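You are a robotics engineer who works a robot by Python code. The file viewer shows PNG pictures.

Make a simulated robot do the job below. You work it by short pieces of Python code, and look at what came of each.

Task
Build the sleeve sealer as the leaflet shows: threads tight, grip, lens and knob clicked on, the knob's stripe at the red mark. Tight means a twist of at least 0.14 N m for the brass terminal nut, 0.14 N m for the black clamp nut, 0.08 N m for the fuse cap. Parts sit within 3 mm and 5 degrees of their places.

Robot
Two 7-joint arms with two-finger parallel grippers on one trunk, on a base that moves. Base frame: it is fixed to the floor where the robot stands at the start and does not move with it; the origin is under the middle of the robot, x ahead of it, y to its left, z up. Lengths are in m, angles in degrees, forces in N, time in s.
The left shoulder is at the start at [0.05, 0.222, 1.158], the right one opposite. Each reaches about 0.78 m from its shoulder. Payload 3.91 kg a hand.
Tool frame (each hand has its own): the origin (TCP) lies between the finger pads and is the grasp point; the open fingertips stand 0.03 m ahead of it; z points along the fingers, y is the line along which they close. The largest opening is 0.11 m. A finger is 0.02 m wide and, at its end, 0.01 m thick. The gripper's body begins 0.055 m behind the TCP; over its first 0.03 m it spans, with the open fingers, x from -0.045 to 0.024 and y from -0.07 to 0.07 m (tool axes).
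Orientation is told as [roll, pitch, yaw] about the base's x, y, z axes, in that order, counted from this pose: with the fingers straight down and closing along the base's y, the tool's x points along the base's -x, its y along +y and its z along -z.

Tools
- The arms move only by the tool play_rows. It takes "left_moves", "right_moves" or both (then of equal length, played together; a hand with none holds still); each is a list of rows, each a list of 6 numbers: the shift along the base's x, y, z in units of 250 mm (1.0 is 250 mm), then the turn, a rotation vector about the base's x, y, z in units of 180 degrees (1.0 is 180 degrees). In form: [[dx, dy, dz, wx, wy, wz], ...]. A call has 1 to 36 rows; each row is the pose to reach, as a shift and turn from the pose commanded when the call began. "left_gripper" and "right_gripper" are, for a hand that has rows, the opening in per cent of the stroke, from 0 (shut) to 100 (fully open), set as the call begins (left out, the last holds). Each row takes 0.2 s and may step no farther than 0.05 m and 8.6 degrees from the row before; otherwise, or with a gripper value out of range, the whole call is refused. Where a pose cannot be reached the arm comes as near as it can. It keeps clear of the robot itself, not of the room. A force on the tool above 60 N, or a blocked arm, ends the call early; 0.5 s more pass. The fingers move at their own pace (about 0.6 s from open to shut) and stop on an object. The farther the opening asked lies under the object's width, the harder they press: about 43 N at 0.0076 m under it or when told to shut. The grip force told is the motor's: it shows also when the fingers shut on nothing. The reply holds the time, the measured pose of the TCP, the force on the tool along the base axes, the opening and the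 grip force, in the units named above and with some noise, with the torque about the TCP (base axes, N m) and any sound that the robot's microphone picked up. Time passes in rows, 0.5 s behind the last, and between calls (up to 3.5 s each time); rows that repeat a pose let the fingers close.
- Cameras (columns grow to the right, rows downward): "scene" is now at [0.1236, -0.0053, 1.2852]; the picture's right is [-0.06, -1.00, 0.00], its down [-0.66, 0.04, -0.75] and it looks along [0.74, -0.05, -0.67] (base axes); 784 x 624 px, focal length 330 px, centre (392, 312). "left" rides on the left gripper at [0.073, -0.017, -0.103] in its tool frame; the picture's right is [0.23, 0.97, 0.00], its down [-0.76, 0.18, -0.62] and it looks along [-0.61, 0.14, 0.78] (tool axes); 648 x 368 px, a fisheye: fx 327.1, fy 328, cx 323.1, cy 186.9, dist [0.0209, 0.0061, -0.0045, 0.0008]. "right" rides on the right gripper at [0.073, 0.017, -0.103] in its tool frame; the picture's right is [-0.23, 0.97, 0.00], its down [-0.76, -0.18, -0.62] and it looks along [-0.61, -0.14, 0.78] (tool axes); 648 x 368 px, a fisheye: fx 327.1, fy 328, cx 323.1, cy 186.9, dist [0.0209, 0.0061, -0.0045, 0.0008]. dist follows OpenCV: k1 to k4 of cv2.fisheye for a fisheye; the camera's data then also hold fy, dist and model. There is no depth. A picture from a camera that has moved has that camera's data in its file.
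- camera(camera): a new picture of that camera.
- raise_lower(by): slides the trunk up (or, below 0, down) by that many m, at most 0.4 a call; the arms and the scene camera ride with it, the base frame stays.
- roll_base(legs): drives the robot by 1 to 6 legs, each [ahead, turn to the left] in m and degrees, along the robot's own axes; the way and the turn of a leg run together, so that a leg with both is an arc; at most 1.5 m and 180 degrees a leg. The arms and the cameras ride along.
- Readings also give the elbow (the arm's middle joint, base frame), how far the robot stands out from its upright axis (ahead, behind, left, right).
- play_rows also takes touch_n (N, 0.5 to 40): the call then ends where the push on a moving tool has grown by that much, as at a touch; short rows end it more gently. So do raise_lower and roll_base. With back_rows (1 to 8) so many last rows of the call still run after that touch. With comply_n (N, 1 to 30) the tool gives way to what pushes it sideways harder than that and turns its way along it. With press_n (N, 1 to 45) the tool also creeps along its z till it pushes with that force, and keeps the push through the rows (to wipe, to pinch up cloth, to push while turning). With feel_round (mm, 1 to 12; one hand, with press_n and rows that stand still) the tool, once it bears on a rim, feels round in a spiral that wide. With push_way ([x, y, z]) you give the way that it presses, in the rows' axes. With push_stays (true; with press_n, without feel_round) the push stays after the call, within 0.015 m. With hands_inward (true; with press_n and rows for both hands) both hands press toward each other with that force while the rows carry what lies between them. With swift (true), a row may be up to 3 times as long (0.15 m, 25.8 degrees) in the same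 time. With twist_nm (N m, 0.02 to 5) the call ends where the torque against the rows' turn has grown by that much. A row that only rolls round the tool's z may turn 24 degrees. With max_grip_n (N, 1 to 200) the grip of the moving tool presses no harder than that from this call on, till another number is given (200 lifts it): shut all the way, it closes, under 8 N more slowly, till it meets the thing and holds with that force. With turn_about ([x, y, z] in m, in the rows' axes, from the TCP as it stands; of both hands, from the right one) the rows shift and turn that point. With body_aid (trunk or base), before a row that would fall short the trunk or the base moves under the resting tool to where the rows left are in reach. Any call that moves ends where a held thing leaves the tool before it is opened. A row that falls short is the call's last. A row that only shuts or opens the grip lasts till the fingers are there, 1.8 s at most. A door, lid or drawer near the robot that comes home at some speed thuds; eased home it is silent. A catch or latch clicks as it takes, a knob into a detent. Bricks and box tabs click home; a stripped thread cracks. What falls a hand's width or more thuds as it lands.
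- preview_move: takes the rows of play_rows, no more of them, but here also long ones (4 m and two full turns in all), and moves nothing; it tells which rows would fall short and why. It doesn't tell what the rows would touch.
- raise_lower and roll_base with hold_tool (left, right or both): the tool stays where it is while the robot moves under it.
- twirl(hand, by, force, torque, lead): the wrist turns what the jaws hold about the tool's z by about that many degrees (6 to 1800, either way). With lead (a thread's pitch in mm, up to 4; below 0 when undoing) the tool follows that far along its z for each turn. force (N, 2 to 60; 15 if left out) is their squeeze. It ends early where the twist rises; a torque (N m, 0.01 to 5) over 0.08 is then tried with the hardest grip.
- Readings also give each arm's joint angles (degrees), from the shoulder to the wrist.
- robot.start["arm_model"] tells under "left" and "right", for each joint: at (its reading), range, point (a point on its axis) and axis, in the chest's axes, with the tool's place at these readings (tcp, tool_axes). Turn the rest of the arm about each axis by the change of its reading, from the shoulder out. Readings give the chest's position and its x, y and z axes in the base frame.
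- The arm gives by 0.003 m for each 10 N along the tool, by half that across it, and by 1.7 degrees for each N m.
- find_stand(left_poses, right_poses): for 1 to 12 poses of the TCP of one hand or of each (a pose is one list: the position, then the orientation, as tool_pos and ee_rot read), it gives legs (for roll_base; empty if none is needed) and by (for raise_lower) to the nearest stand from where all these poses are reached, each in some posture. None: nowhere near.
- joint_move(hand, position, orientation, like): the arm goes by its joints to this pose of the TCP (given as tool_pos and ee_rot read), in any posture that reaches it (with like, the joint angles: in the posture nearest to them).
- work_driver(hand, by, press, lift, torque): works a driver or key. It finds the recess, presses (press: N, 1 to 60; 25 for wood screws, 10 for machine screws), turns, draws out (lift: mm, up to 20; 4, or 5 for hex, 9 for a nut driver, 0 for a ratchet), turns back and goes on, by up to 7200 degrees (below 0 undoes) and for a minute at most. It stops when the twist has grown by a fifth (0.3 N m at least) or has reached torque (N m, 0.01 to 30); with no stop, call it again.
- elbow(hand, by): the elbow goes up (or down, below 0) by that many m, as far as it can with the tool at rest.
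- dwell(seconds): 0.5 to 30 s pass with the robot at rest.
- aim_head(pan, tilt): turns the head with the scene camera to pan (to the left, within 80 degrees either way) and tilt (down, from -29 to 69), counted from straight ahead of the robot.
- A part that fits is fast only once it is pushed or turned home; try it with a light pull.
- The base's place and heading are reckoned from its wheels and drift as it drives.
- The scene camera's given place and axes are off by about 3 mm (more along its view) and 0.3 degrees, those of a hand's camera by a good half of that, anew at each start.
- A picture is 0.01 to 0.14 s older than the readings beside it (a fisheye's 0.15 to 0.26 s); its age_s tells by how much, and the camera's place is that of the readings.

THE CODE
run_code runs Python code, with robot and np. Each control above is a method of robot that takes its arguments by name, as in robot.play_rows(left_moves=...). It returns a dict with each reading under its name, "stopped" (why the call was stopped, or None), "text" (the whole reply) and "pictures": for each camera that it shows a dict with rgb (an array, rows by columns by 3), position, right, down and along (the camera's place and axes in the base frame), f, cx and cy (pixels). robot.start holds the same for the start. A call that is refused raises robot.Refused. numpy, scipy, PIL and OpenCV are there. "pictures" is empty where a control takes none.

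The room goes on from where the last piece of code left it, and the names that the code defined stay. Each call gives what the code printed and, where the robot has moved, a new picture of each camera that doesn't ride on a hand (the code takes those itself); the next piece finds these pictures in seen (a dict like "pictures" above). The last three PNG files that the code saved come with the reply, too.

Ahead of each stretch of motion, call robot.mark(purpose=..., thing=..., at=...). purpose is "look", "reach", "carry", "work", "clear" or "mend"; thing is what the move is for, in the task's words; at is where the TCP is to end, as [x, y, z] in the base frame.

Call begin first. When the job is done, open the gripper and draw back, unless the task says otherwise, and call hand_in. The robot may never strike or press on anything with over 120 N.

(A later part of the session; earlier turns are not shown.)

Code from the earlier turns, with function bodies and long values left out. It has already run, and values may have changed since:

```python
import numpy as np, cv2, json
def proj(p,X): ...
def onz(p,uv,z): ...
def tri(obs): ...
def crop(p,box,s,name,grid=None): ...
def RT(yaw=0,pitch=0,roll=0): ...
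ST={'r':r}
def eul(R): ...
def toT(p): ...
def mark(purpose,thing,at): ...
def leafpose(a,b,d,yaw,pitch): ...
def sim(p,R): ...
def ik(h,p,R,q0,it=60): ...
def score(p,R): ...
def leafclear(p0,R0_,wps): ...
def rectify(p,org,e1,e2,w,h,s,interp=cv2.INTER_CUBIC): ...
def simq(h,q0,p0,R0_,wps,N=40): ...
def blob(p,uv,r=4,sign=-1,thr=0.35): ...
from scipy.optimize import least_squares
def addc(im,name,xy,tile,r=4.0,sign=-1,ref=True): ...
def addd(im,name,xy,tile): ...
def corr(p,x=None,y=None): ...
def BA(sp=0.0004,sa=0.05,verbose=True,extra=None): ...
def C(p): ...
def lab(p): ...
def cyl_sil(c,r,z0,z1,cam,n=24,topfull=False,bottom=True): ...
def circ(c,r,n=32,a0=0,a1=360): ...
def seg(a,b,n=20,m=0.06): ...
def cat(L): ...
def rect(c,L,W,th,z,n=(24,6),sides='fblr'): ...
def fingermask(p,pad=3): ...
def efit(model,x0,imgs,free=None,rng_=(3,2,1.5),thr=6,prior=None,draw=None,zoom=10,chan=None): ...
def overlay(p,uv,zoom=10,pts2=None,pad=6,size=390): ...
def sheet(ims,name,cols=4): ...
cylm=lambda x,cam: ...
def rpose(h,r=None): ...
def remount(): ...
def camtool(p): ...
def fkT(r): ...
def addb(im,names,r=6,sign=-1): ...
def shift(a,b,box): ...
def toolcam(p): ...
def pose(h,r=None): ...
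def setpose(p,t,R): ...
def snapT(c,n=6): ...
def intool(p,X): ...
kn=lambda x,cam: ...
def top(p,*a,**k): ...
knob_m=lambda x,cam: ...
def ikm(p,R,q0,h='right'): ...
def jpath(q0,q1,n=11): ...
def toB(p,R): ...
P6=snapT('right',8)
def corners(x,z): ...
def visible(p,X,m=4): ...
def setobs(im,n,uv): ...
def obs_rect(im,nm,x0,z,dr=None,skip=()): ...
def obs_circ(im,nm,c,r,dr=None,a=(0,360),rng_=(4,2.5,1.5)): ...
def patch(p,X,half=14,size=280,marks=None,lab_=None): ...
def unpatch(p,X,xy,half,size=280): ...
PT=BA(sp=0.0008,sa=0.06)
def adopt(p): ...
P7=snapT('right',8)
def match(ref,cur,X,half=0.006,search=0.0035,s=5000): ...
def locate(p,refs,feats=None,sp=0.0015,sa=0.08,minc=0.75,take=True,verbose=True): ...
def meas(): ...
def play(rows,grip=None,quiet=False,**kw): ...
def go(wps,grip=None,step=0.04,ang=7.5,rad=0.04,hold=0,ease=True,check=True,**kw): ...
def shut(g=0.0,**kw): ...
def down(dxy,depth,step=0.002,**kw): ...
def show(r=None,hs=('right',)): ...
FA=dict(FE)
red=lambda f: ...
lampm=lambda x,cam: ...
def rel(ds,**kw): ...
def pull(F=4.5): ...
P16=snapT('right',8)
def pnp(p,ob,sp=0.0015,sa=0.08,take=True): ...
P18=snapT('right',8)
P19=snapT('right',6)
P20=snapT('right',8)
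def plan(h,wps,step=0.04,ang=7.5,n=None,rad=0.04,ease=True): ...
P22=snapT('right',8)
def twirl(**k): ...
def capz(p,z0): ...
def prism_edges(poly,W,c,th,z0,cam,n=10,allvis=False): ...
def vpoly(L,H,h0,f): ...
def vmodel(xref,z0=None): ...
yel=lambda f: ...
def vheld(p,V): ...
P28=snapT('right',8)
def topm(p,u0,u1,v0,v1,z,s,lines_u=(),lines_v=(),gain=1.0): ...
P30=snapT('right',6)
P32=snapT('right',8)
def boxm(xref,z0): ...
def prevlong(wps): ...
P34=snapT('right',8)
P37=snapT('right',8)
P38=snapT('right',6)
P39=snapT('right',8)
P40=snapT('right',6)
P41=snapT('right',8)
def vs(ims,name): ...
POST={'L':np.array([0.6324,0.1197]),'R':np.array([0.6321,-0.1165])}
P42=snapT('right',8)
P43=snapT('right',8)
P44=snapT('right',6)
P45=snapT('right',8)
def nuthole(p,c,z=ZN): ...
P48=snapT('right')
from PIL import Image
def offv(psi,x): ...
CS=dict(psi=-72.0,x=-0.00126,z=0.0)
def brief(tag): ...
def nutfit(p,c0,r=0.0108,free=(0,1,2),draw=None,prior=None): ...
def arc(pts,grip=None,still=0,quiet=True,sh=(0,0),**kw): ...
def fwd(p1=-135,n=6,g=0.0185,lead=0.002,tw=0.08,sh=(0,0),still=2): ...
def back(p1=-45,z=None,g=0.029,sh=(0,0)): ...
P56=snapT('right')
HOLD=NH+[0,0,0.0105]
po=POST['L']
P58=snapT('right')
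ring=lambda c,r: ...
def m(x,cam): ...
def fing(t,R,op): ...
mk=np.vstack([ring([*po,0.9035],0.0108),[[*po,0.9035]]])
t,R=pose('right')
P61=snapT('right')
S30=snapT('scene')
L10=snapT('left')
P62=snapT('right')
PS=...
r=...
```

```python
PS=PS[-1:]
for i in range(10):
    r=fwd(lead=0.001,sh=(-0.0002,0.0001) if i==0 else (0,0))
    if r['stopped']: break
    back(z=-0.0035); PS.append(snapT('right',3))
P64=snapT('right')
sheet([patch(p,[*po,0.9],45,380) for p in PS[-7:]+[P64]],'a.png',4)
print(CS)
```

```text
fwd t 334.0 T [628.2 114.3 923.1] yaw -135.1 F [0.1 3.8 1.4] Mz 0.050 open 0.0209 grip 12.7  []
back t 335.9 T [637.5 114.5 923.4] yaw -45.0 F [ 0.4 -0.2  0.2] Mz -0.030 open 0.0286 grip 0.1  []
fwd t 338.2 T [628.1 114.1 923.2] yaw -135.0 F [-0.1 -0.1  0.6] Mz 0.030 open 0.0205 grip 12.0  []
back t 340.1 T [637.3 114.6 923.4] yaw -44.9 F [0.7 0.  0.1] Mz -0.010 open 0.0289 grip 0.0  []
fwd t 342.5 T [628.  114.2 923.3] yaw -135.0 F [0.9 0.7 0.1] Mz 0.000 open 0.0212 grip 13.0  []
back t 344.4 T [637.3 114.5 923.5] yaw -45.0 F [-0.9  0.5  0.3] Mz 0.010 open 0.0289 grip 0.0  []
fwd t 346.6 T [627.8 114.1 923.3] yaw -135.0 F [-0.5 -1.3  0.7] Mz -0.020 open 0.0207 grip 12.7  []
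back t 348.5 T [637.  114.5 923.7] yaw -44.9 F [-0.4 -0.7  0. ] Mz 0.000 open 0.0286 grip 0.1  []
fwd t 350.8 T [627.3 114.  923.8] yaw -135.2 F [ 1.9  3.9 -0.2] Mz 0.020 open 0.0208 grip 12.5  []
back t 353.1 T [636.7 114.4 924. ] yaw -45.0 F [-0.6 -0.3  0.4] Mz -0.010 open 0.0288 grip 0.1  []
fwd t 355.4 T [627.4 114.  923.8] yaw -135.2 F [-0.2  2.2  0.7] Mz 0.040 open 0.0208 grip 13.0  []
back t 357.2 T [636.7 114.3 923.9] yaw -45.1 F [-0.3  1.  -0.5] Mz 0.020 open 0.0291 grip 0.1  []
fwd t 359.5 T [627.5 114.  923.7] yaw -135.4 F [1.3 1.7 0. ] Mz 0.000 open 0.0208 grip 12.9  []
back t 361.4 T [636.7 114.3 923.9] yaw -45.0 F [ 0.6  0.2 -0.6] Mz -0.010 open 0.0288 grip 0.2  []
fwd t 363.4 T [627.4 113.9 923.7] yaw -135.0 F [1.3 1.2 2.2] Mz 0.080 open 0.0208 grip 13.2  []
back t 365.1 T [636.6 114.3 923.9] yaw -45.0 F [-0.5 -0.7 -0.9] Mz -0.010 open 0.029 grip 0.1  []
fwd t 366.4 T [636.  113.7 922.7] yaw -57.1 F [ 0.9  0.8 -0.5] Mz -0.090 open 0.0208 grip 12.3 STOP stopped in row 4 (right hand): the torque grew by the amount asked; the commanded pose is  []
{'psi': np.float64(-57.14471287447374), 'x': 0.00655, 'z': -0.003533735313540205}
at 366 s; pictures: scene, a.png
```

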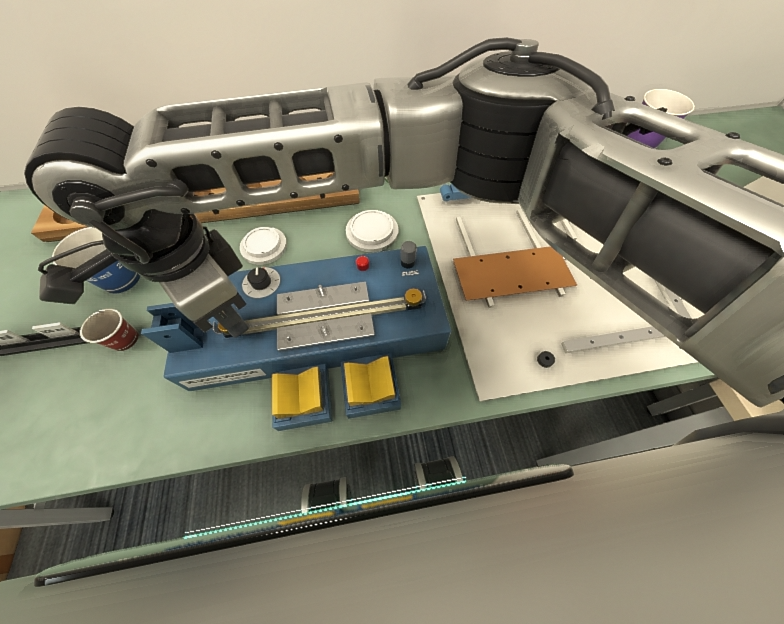

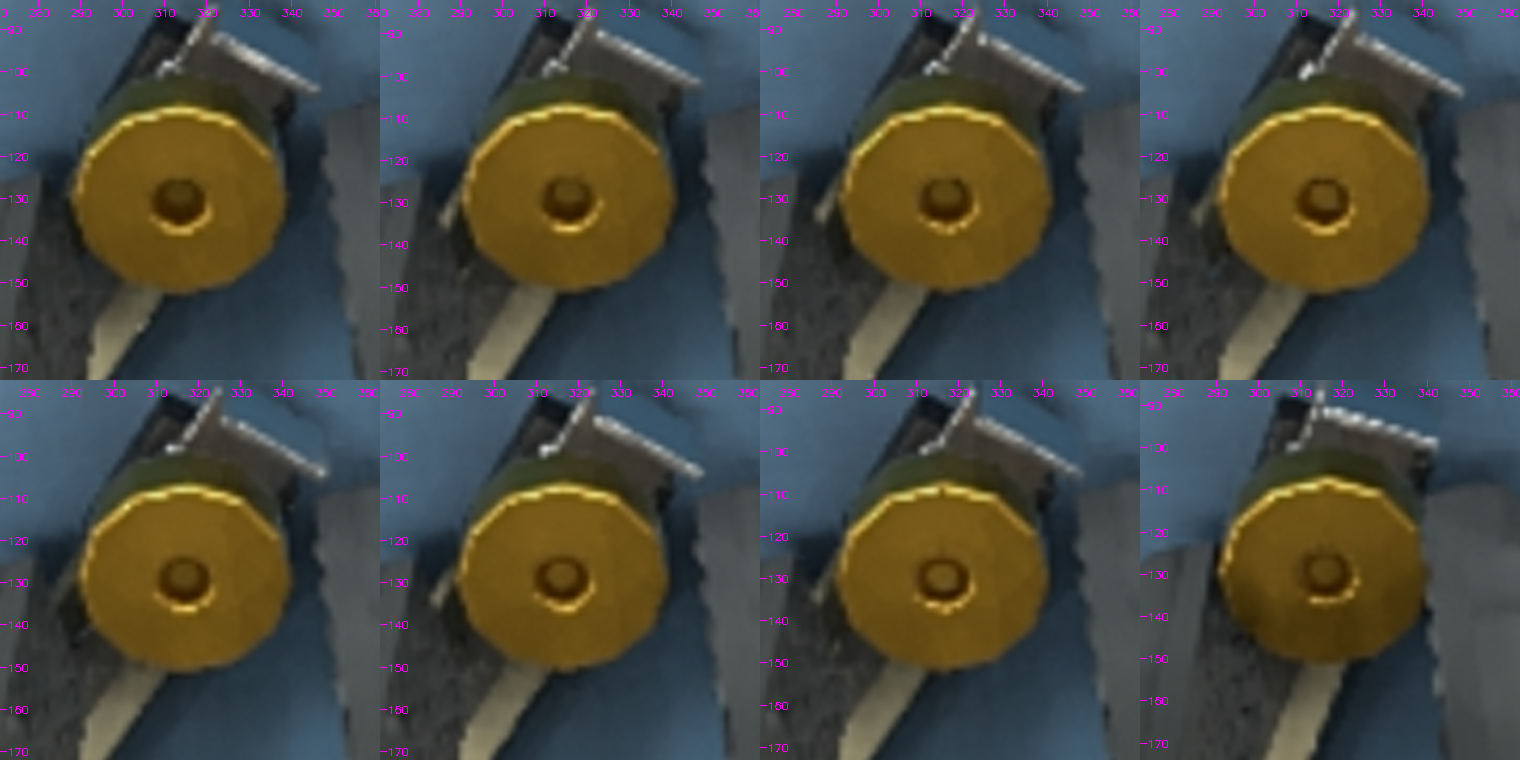

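```python
r=shut(0.0,quiet=True); brief('shut')
m0=r['right_wrist_torque'][2]; tw=0.2+(-m0 if m0<-0.04 else 0)
r=fwd(p1=CS['psi']-36,n=24,g=0.0,lead=0.001,tw=tw,still=0); print(tw,r['stopped'],CS)
P65=snapT('right'); sheet([patch(P64,[*po,0.9],45,500),patch(P65,[*po,0.9],45,500)],'a.png',2)
```

```text
shut t 367.0 T [636.  113.7 922.7] yaw -56.8 F [0.7 0.5 0.2] Mz 0.060 open 0.0204 grip 41.8  []
fwd t 371.3 T [633.9 113.1 922.8] yaw -71.6 F [-0.   0.7 -0.1] Mz -0.150 open 0.0204 grip 42.1 STOP stopped in row 11 (right hand): the torque grew by the amount asked; the commanded pose is []
0.2 stopped in row 11 (right hand): the torque grew by the amount asked; the commanded pose is now the measured one {'psi': np.float64(-71.58402075636022), 'x': 0.00655, 'z': -0.003573844502101001}
at 371 s; pictures: scene, a.png
```

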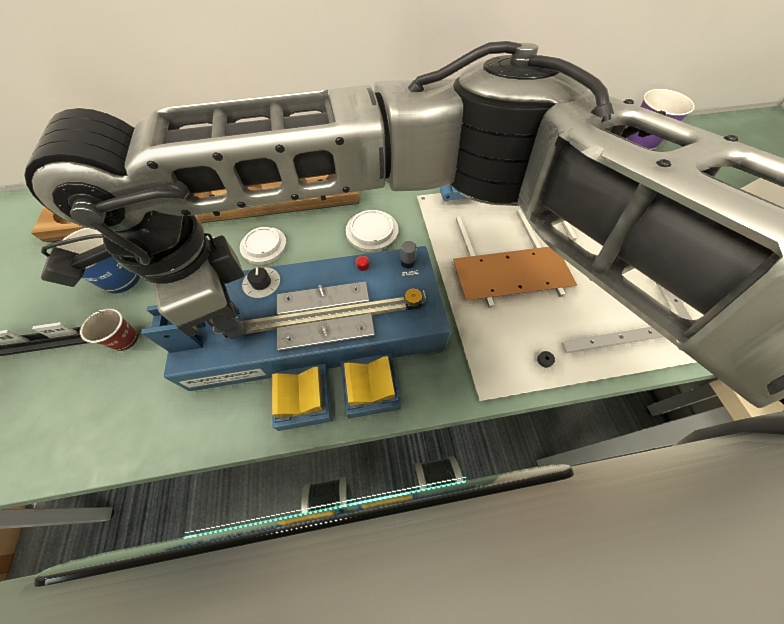

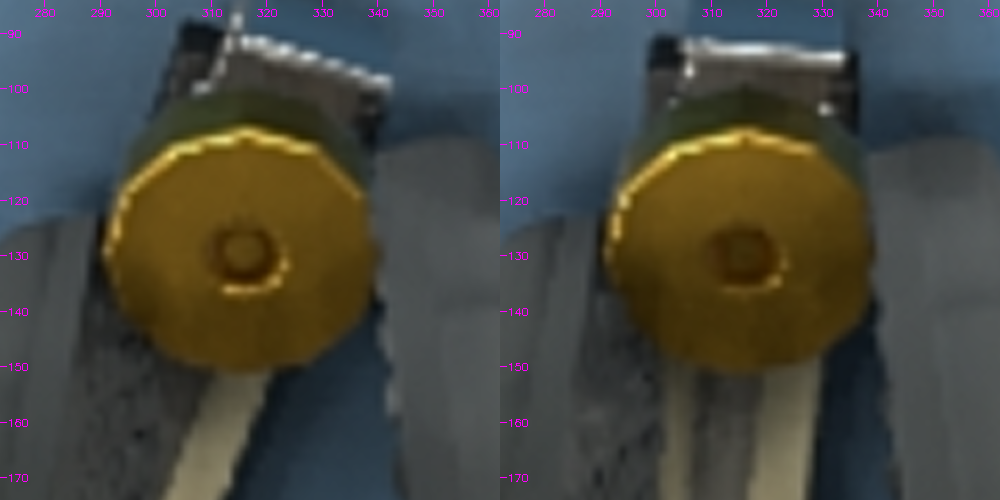

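```python
vs([topm(p,0.635,0.745,-0.41,-0.19,0.833,5000) for p in (P39,P45)],'a.png')
vs([topm(p,0.57,0.69,-0.11,0.11,0.8892,5000) for p in (P42,P37)],'c.png')
for n in ('P39','P40','P41','P45','P46','P34','P35','P36'): p=globals()[n]; print(n,(p['tool'][0]*1000).round(1),eul(p['tool'][1]).round(1),'dy' in p)
```

```text
P39 [ 764.8 -334.7  888. ] [-90.    0.2   0.1] False
P40 [ 765.9 -332.9  859.2] [-90.    0.1   0.1] False
P41 [ 765.9 -333.1  858.6] [-90.    0.2   0.1] False
P45 [ 804.8 -374.2  888.6] [-90.1  -0.1  -0. ] False
P46 [ 806.6 -374.9  861.6] [-83.    0.    0.1] False
P34 [ 587.6 -456.   891.9] [-90.    0.1  -0.2] False
P35 [ 586.4 -454.4  856.6] [-90.   -0.1  -0.2] False
P36 [ 586.4 -453.9  856.2] [-90.   -0.2  -0.2] False
at 371 s; pictures: a.png, c.png
```

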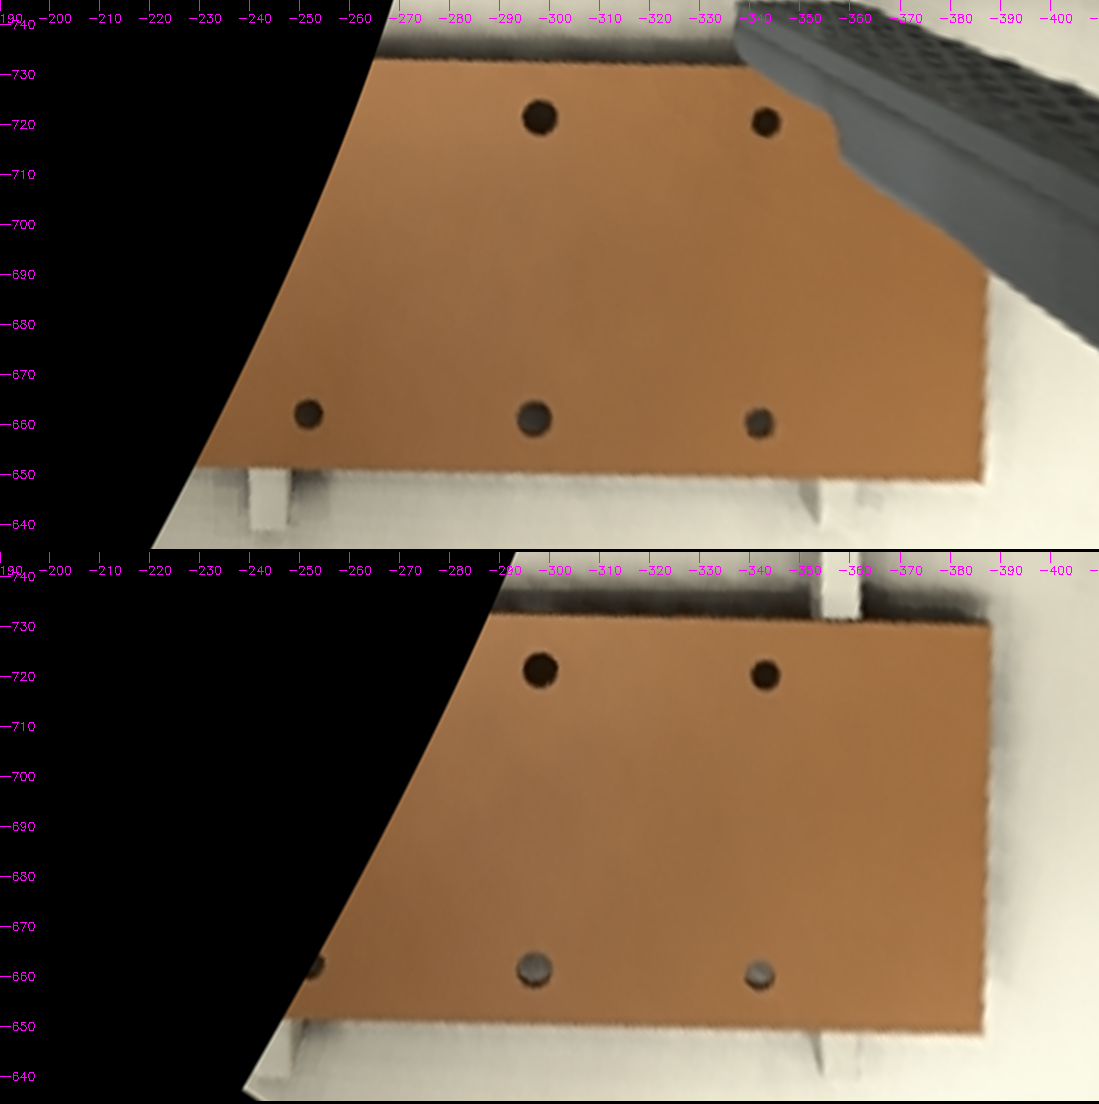

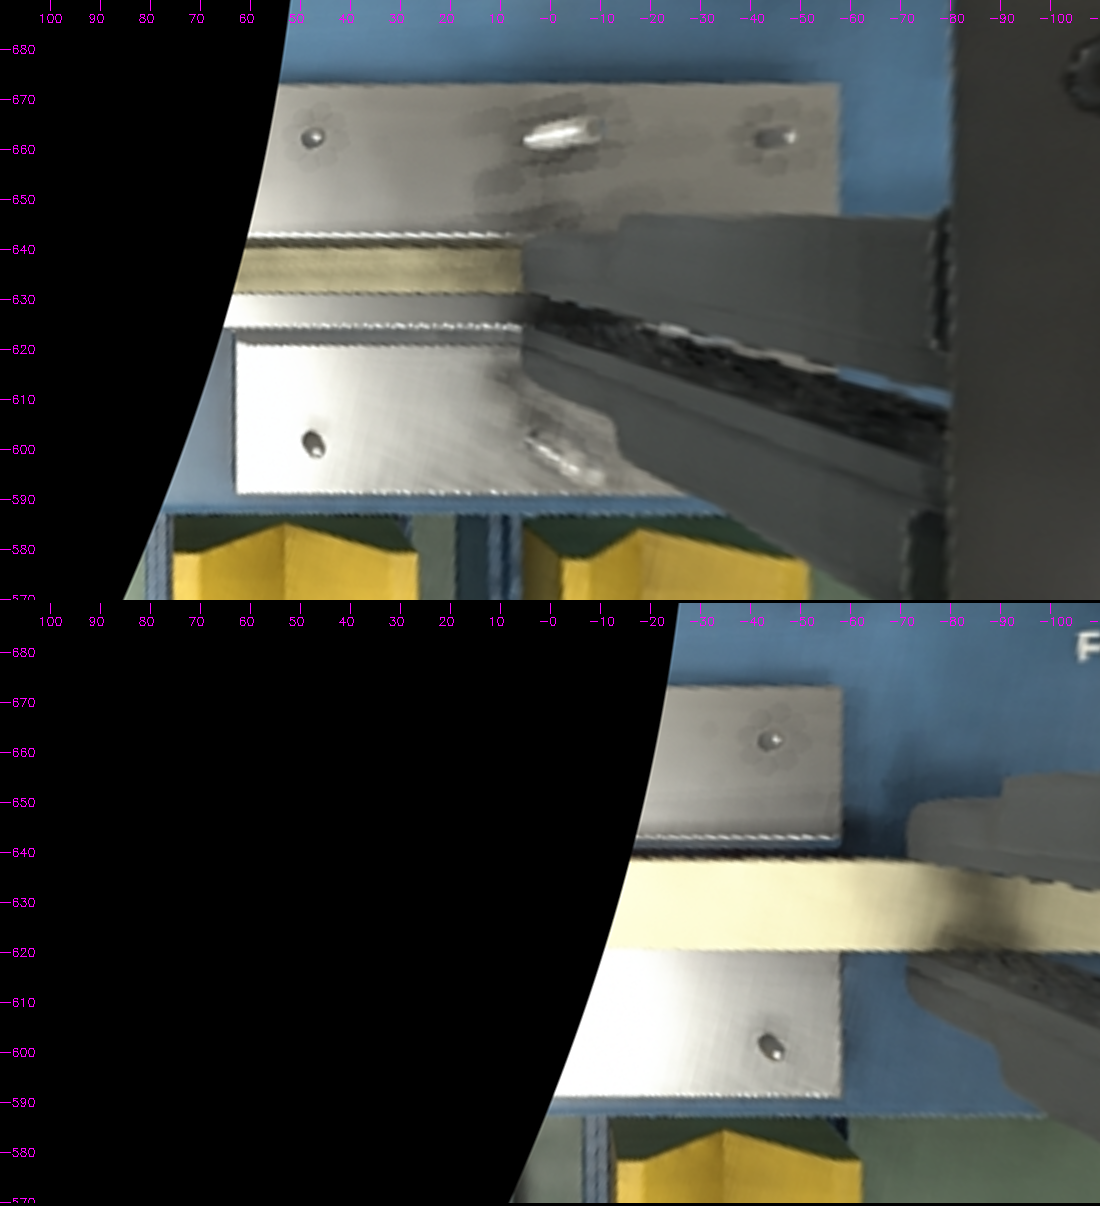

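```python
SH=np.mean([PT['sh%d'%i] for i in range(1,7)],0); print(SH)
t,R=pose('right'); Rg=RT(-91.13); tg=np.r_[SH[:2]+offv(-91.13,0),0.882]
mark('reach','brown sheet',tg)
wps=[(t+[0,0,0.042],None),((0.685,-0.20,0.965),Rg),(tg+[0,0,0.04],Rg),(tg,Rg)]
rows=plan('right',wps,0.04,7.5,None,0.025,True); rows=[[0.]*6]+rows+[rows[-1]]
print(robot.preview_move(right_moves=rows)['text'])
r=play(rows,0.096)
P66=snapT('right'); locate(P66,[P39,P40,P41,P45,P34,P56],FA,minc=0.6)
def holes(p,Xs,z):
    out=[]
    for X in Xs:
        uv=blob(p,proj(C(p),np.array([X[0],X[1],z])),10,-1); out.append(onz(C(p),uv,z))
    return np.array(out)
H=holes(P66,[PT['sh%d'%i] for i in (1,2,4,5)],0.833); print(H*1000)
vs([cv2.resize(P66['rgb'],None,fx=1.7,fy=1.7),topm(P66,0.635,0.745,-0.41,-0.19,0.833,5000)],'a.png')
```

```text
[ 0.6913424  -0.29770748  0.83297497]
every row is in reach
t 375.4 T [ 691.4 -298.2  882.7] ypr [-90.8  -0.    0. ] rd [-0.1 -0.4  0.6] F [0.1 0.5 0.2] M [-0.01   0.002  0.01 ] open 0.0963 grip 0.0 q [72, 61, -85, 112, -103, 83, -38]
locate: shift [ 1.36  0.36 -0.91] sd [0.38 0.28 0.34] res {'sh2': 0.4, 'sh3': 0.1, 'sh4': 0.3, 'sh5': 0.2, 'sh6': 0.2, 'n1': 0.3}
[[ 722.34257633 -252.99475538  833.        ]
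 [ 721.19854943 -298.02274983  833.        ]
 [ 662.2405278  -251.70572619  833.        ]
 [ 661.18577761 -296.7957853   833.        ]]
at 375 s; pictures: scene, a.png
```

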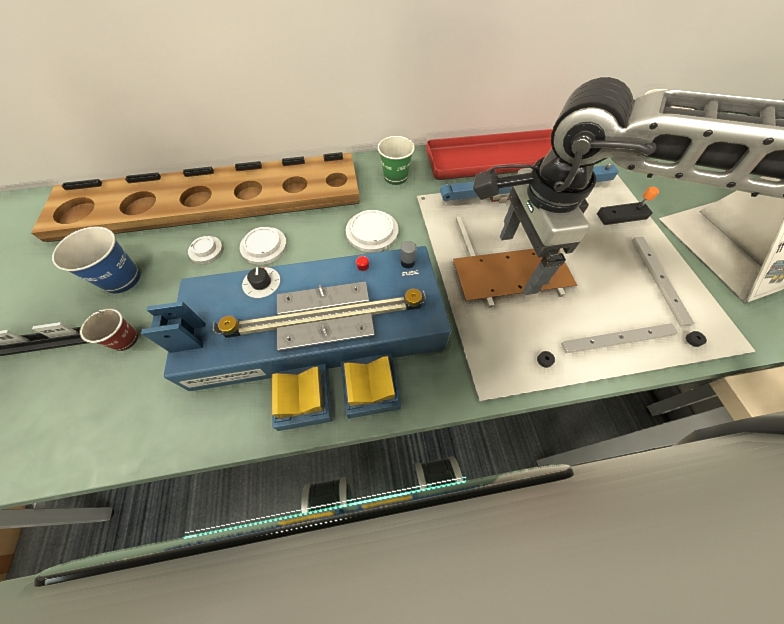

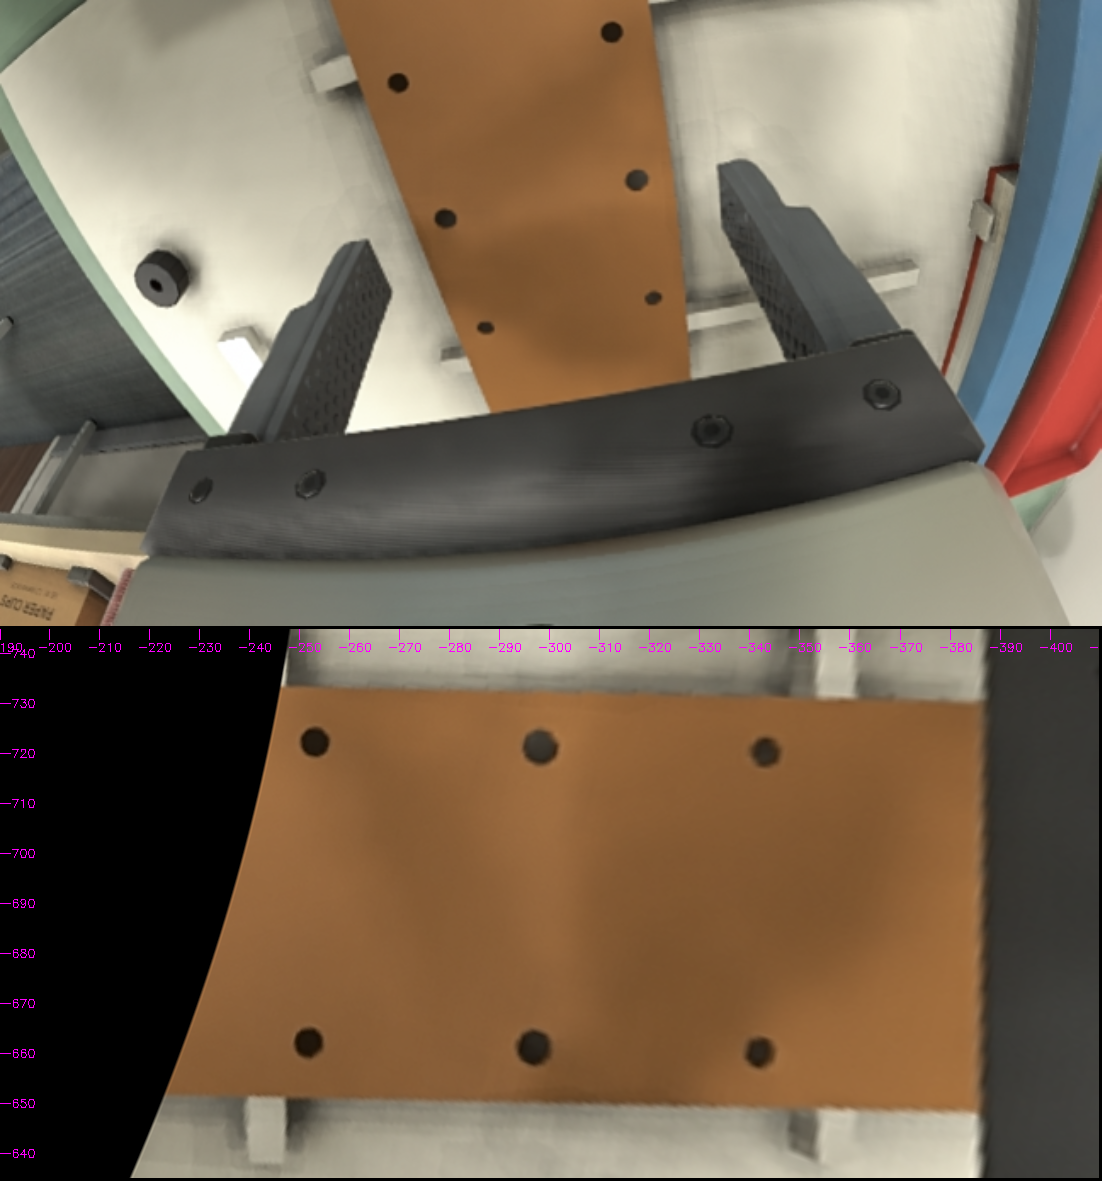

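```python
t,R=pose('right'); tg=np.r_[SH[:2]+offv(-91.13,0),0.8595]; d=tg-t; dyaw=-91.13-eul(R)[0]; print(d*1000,dyaw)
mark('reach','brown sheet',tg)
r=rel([(*(d*k),dyaw*min(1,2*k)) for k in (0.4,0.8,0.97,1)])
r=shut(0.0785); 
P67=snapT('right'); locate(P67,[P66,P40,P41],FA,minc=0.6)
H=holes(P67,[PT['sh%d'%i] for i in (1,2,3,4,5,6) if i not in (1,)],0.833); print(H*1000); print(np.array([intool(P67,h) for h in H])*1000)
Image.fromarray(P67['rgb']).resize((1296,736),Image.LANCZOS).save('a.png')
```

```text
[ -1.27908315   0.09736906 -22.26232104] -0.6572241282314053
t 376.5 T [ 691.5 -297.6  859.7] ypr [-91.2  -0.1   0. ] rd [-0.7  0.8  1.3] F [-0.8  0.1 -0.6] M [-0.013  0.034 -0.05 ] open 0.0963 grip 0.1 q [69, 61, -86, 111, -105, 80, -37]
t 377.1 T [ 691.5 -297.6  859.7] ypr [-91.3  -0.    0.1] rd [-0.7  0.5  1.2] Fm [ 0.3 -0.  -0.3] M [ 0.025 -0.026  0.01 ] open 0.0818 grip 14.5 q [69, 61, -86, 111, -105, 80, -37]
locate: shift [-0.16  0.51 -0.34] sd [0.2  0.22 0.21] res {'sh1': 0.1, 'sh2': 0.1, 'sh3': 0.3, 'sh4': 0.1, 'sh5': 0.1, 'sh6': 0.2, 'n1': 0.2}
[[ 721.46907168 -297.9659169   833.        ]
 [ 720.40774502 -343.32334685  833.        ]
 [ 662.24756613 -251.76679163  833.        ]
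 [ 661.23019133 -296.7798231   833.        ]
 [ 660.24867041 -341.84932471  833.        ]]
[[ -0.23236543  30.10698608  26.4402889 ]
 [-45.60213909  30.03065673  26.4142571 ]
 [ 44.6701585  -30.10353441  26.3906664 ]
 [ -0.35434371 -30.14339946  26.36487757]
 [-45.43452436 -30.1461931   26.33910328]]
at 377 s; pictures: scene, a.png
```

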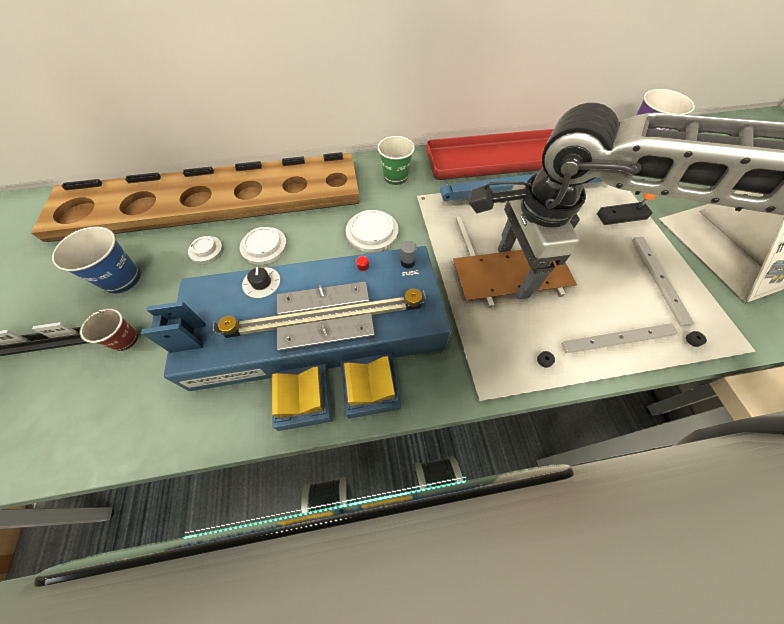

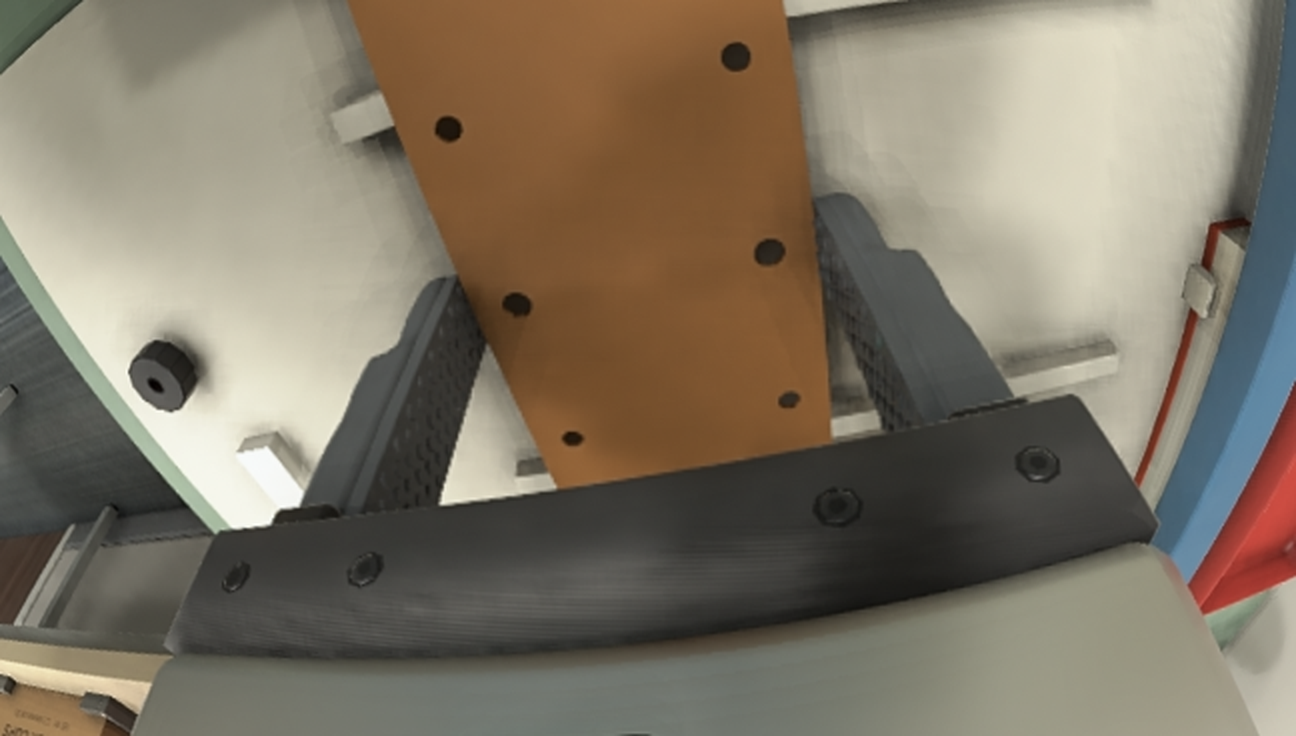

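```python
HOLD=np.array([-0.00035,-0.00003,0.0264]); Rp=RT(-90.05)
SC2=np.array([0.63215,0.0017])
t,R=pose('right'); tg=np.r_[SC2,0.9150]-Rp@HOLD
mark('carry','brown sheet',tg)
r=go([((t[0]-0.003,t[1]+0.005,0.968),None),((tg[0],tg[1],0.968),Rp),(tg,Rp)],rad=0.04,hold=1)
P68=snapT('right'); S31=snapT('scene'); L11=snapT('left')
locate(P68,[P37,P38,P42,P43,P58,P48],FA,minc=0.6)
t,R=pose('right'); print((t+R@HOLD)*1000,eul(R))
Image.fromarray(P68['rgb']).resize((1296,736),Image.LANCZOS).save('a.png')
HL=[np.array([a,b,0]) for a in (0.045,0,-0.045) for b in (0.03,-0.03)]
ims=[]
for p in (P68,S31):
    for k in (0,1,2,3):
        X=t+R@(HOLD+HL[k]); st=np.r_[SC2+[HL[k][1],HL[k][0]],0.909 if k>1 else 0.8955]
        ims.append(patch(p,X,14 if p is P68 else 9,350,marks=[X,st]))
sheet(ims,'c.png',4)
```

```text
t 380.0 T [631.2   1.6 942.8] ypr [-90.2  -0.1   0.1] rd [-0.7 -0.4  0.5] F [-0.6  0.4 -0.5] M [-0.036 -0.023  0.03 ] open 0.0818 grip 15.3 q [81, 10, -87, 106, -99, 94, 6]
locate: too few []
[631.25572607   1.31425242 916.42696172] [-90.20046386  -0.09446243   0.08847607]
at 380 s; pictures: scene, a.png, c.png
```

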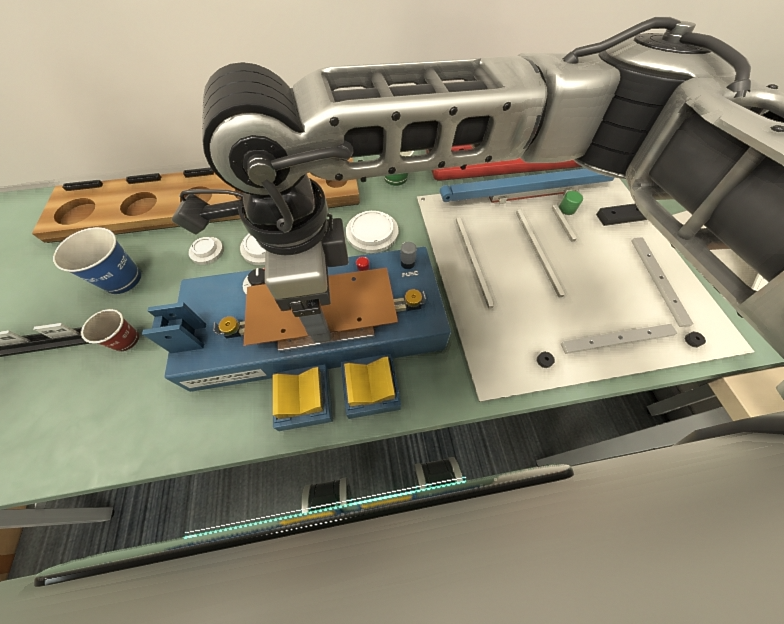

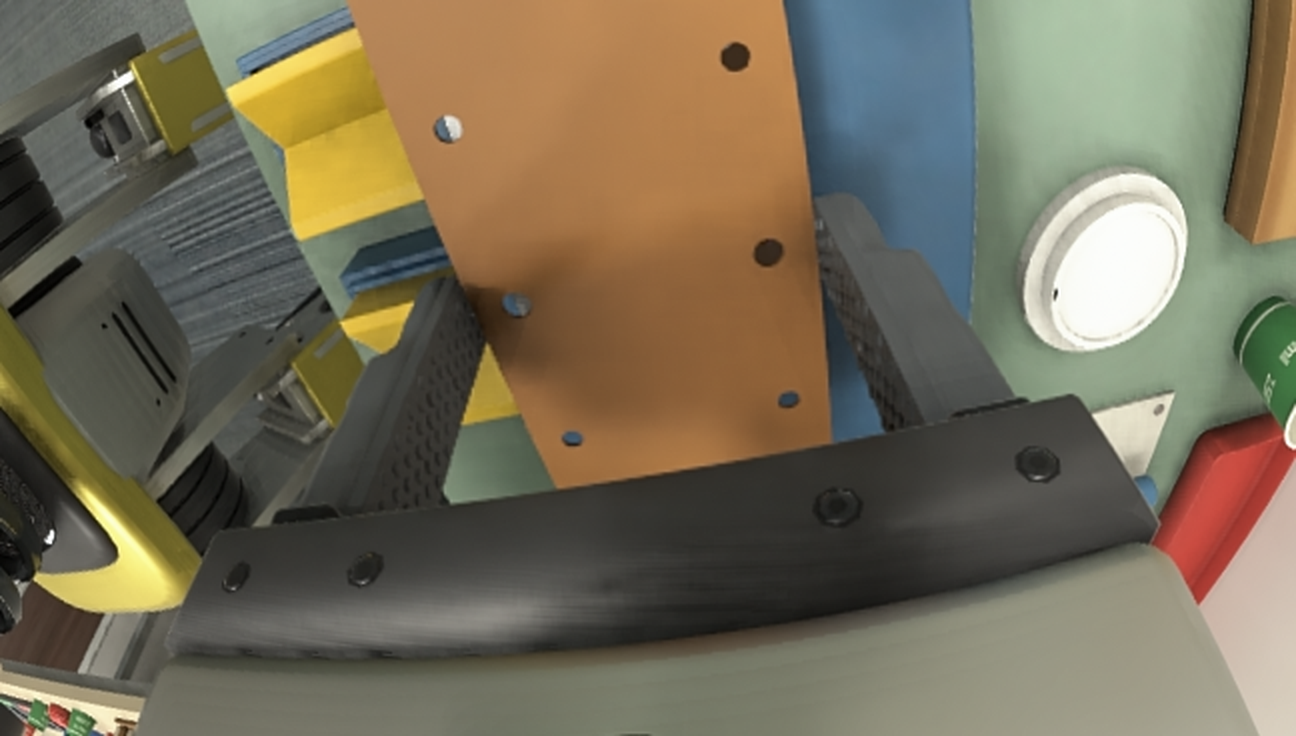

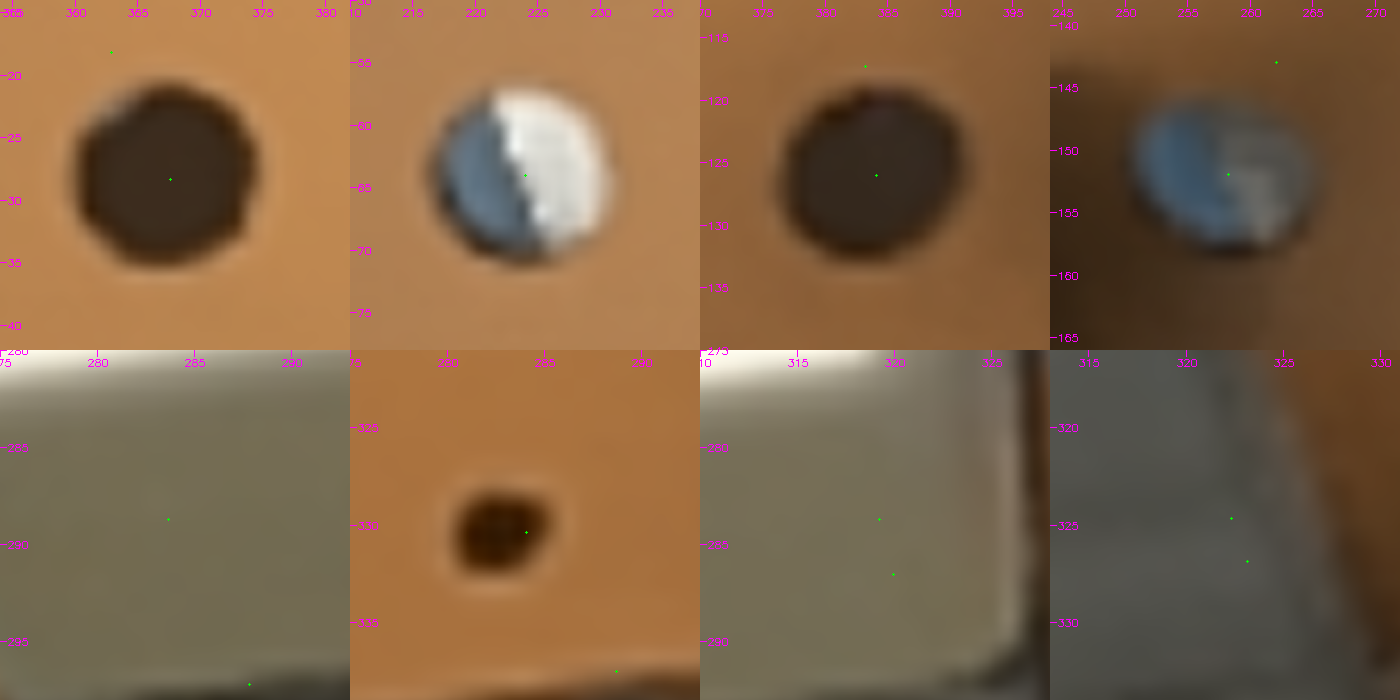

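```python
for n in ('P37','P38','P42','P43','P44'): p=globals()[n]; print(n,(p['tool'][0]*1000).round(1),eul(p['tool'][1]).round(1))
q=C(P68)
FN={'lidhole':onz(q,(528,147),0.835),'matdot':onz(q,(579,204.5),0.8245),'matbl':onz(q,(587,195.5),0.8245),'vb1':onz(q,(113,46),0.868),'vb2':onz(q,(150,120),0.868),'vb3':onz(q,(143,75),0.856),'rack':onz(q,(614,109),0.85)}
for k,X in FN.items(): print(k,X.round(4),[ (None if m is None else (round(float(m[0]),2),np.round(m[2]*1000,1))) for m in [match(r_,P68,X) for r_ in (P37,P38,P42,P43,P44,P48)]])
vs([P42['rgb'],P43['rgb']],'a.png')
```

```text
P37 [631.6 -75.9 929.8] [-90.1   0.2   0.1]
P38 [632.4 -77.3 912.4] [-89.9  -0.3   0.1]
P42 [630.5   2.  931.9] [-90.1  -0.1   0. ]
P43 [631.3   1.9 919.9] [-90.1  -0.1   0.1]
P44 [631.4   1.9 920.5] [-90.1  -0.1   0.1]
lidhole [ 0.7933 -0.089   0.835 ] [(0.97, array([-1.5, -1. ])), (0.94, array([-1.8, -0.7])), (0.93, array([-1.8, -0.4])), (0.95, array([-1.9,  2.9])), (0.96, array([-2.3,  3.3])), (0.93, array([-2.6, -1.1]))]
matdot [ 0.891  -0.1932  0.8245] [None, None, None, None, None, None]
matbl [ 0.8994 -0.1814  0.8245] [(0.92, array([-1.1,  0.2])), (0.88, array([-1.8,  0.7])), (0.91, array([-2.6,  0.1])), (0.77, array([-2.6,  4. ])), None, (0.85, array([-3.4,  1.9]))]
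vb1 [0.5197 0.0714 0.868 ] [None, None, (0.83, array([-0.2, -2.5])), (0.79, array([ 1.3, -0.2])), (0.78, array([ 1.8, -0.3])), None]
vb2 [0.5205 0.0171 0.868 ] [(0.59, array([-0.3, -1.2])), (0.67, array([-0., -1.])), (0.61, array([-0.6, -1.9])), (0.67, array([1. , 0.8])), (0.69, array([1.6, 0.9])), None]
vb3 [0.5231 0.0448 0.856 ] [None, None, (0.91, array([ 0.2, -2.4])), (0.9, array([1.4, 0.2])), (0.86, array([1.9, 0.4])), None]
rack [ 0.8739 -0.0546  0.85  ] [None, None, (0.91, array([-0.5, -1.6])), (0.87, array([0.5, 0.6])), (0.9, array([-0.,  1.])), None]
at 380 s; pictures: a.png
```

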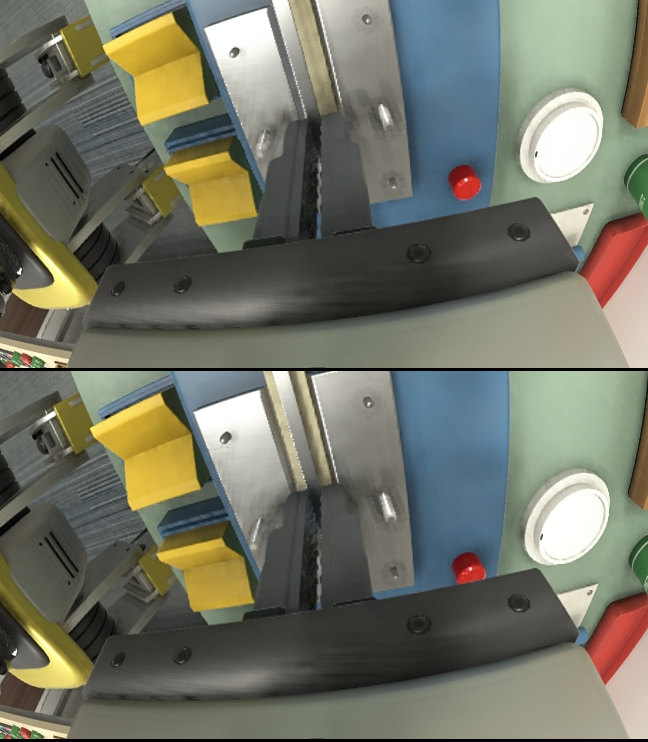

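```python
def track(ref,p,X,minc=0.6):
    m=match(ref,p,X); return m[1] if m and m[0]>minc else None
known={'studB':(0.6622,0.0016,0.909),'studF':(0.6021,0.0018,0.909),'pinFl':(0.6021,0.0468,0.8955),'pinBl':(0.6622,0.0468,0.8955),'pinBr':(0.6622,-0.0433,0.8955),'rFfl':(0.5908,0.0621,0.8892)}
sheet([patch(P42,X,10,250,marks=[X],lab_=k) for k,X in known.items()],'c.png',6)
FN2={}
for k,X in FN.items():
    uv0=proj(C(P42),X); obs=[(C(P42),uv0)]
    for p in (P37,P38,P48,P6,P7,P16,P18,P19,P20,P22,P28,P30,P32,P58):
        u=track(P42,p,X,0.75)
        if u is not None: obs.append((C(p),u))
    if len(obs)>1:
        Y,res=tri(obs); print(k,len(obs),(Y*1000).round(1),np.abs(res).max(1)); FN2[k]=Y
    else: print(k,'only one')
```

```text
lidhole 4 [792.4 -88.  836.4] [0.1 0.4 0.2 0.6]
matdot only one
matbl 4 [ 901.6 -183.8  822.6] [0.1 0.7 0.2 0.7]
vb1 2 [521.4  71.4 870.3] [0.1 0.1]
vb2 only one
vb3 only one
rack only one
at 380 s; pictures: c.png
```

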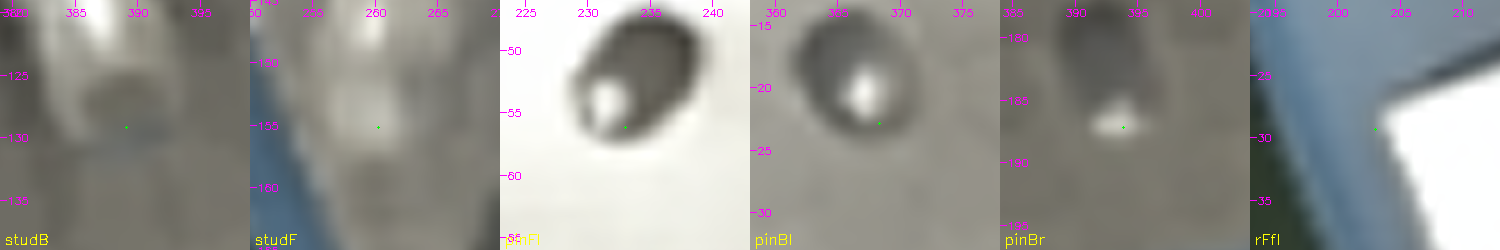

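```python
keep=ST['ref']
ob=[(np.array(known[k]),u) for k,u in (('studB',(389,127.8)),('studF',(259.8,154.3)),('pinFl',(232.5,54.0)),('pinBl',(367.2,20.9)),('pinBr',(393.2,181.3)),('rFfl',(203,28.5)))]
old=C(P42); uv42={k:proj(old,X) for k,X in FN.items()}
pnp(P42,ob); ST['ref']=keep
FN={k:onz(C(P42),uv42[k],z) for k,z in (('lidhole',0.8364),('matbl',0.8235),('vb1',0.869),('vb2',0.869),('vb3',0.856),('rack',0.85))}
FA.update(FN)
locate(P68,[P42],FN,minc=0.55)
t,R=pose('right'); X=t+R@HOLD; print(X*1000,eul(R))
# scene cross-check
dr=[]
x,info=efit(lambda x,cam:rect(x[:2],0.180,0.082,x[2],x[3]),[*X[:2],0,X[2]],[S31],free=[0,1,2],draw=dr,zoom=5); print('scene sheet',x*[1000,1000,1,1000],info)
for k in 'LR':
    y,info=efit(lambda x,cam:circ(x[:3],0.0109,48),[*POST[k],0.8994],[S31],free=[0,1],rng_=(2,1.5,1.2)); print('scene nut',k,((y[:2]-POST[k])*1000).round(2),info)
Image.fromarray(dr[0]).save('a.png')
```

```text
pnp shift [ 0.15 -0.5   0.45] res [0.5 0.4 1.  0.8 4.7 0.4]
locate: shift [0.86 1.97 1.55] sd [0.48 0.34 0.31] res {'lidhole': 0.6, 'matbl': 0.3, 'vb1': 0.1, 'vb2': 0.8, 'vb3': 0.6, 'rack': 1.3}
[632.15079735   3.21531333 918.01166847] [-90.29152073  -0.05287921   0.15360433]
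scene sheet [630.64647982   2.46780497  -0.24747726 918.01166847] (56, 0.25)
scene nut L [0.5  1.75] (47, 0.17)
scene nut R [0.82 0.05] (48, 0.17)
at 380 s; pictures: a.png
```

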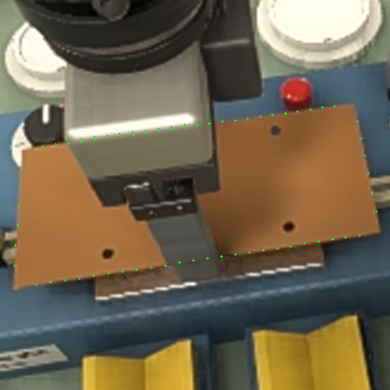

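```python
keep=ST['ref']
def camfix(p,obs):
    "turn the camera a little so that these points (true, seen) agree"
    X=np.array([o[0] for o in obs]); U=np.array([proj(C(p),np.array(o[1])) for o in obs])
    s=least_squares(lambda y: np.r_[((proj(corr(p,None,y),X)-U)/0.2).ravel(),y/np.array([0.001]*3+[np.radians(0.15)]*3)],np.zeros(6),x_scale=0.001); p['dy']=s.x
def nutsfix(p,ks='LR'):
    p.pop('dy',None); obs=[]
    for k in ks:
        y,info=efit(lambda x,cam:circ(x[:3],0.0109,48),[*POST[k],0.8994],[p],free=[0,1],rng_=(2,1.5,1.2)); print(p['cam'],'nut',k,((y[:2]-POST[k])*1000).round(2),info); obs.append(([*POST[k],0.8994],y))
    camfix(p,obs)
nutsfix(S31); nutsfix(L11,'L')
dr=[]
x,info=efit(lambda x,cam:rect(x[:2],0.180,0.082,x[2],x[3],n=(30,14)),[0.6315,0.002,0,0.917],[S31,L11],draw=dr,zoom=3); print('sheet',x*[1000,1000,1,1000],info)
h=min(d.shape[0] for d in dr); Image.fromarray(np.hstack([d[:h] for d in dr])).save('a.png')
crop(L11,(0,0,220,130),6,'c.png',20);
```

```text
scene nut L [0.5  1.75] (47, 0.17)
scene nut R [0.82 0.05] (48, 0.17)
left nut L [ 0.12 -1.75] (48, 0.15)
sheet [630.69186345   1.78844721  -0.37757633 916.96741356] (101, 0.16)
at 380 s; pictures: a.png, c.png
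```

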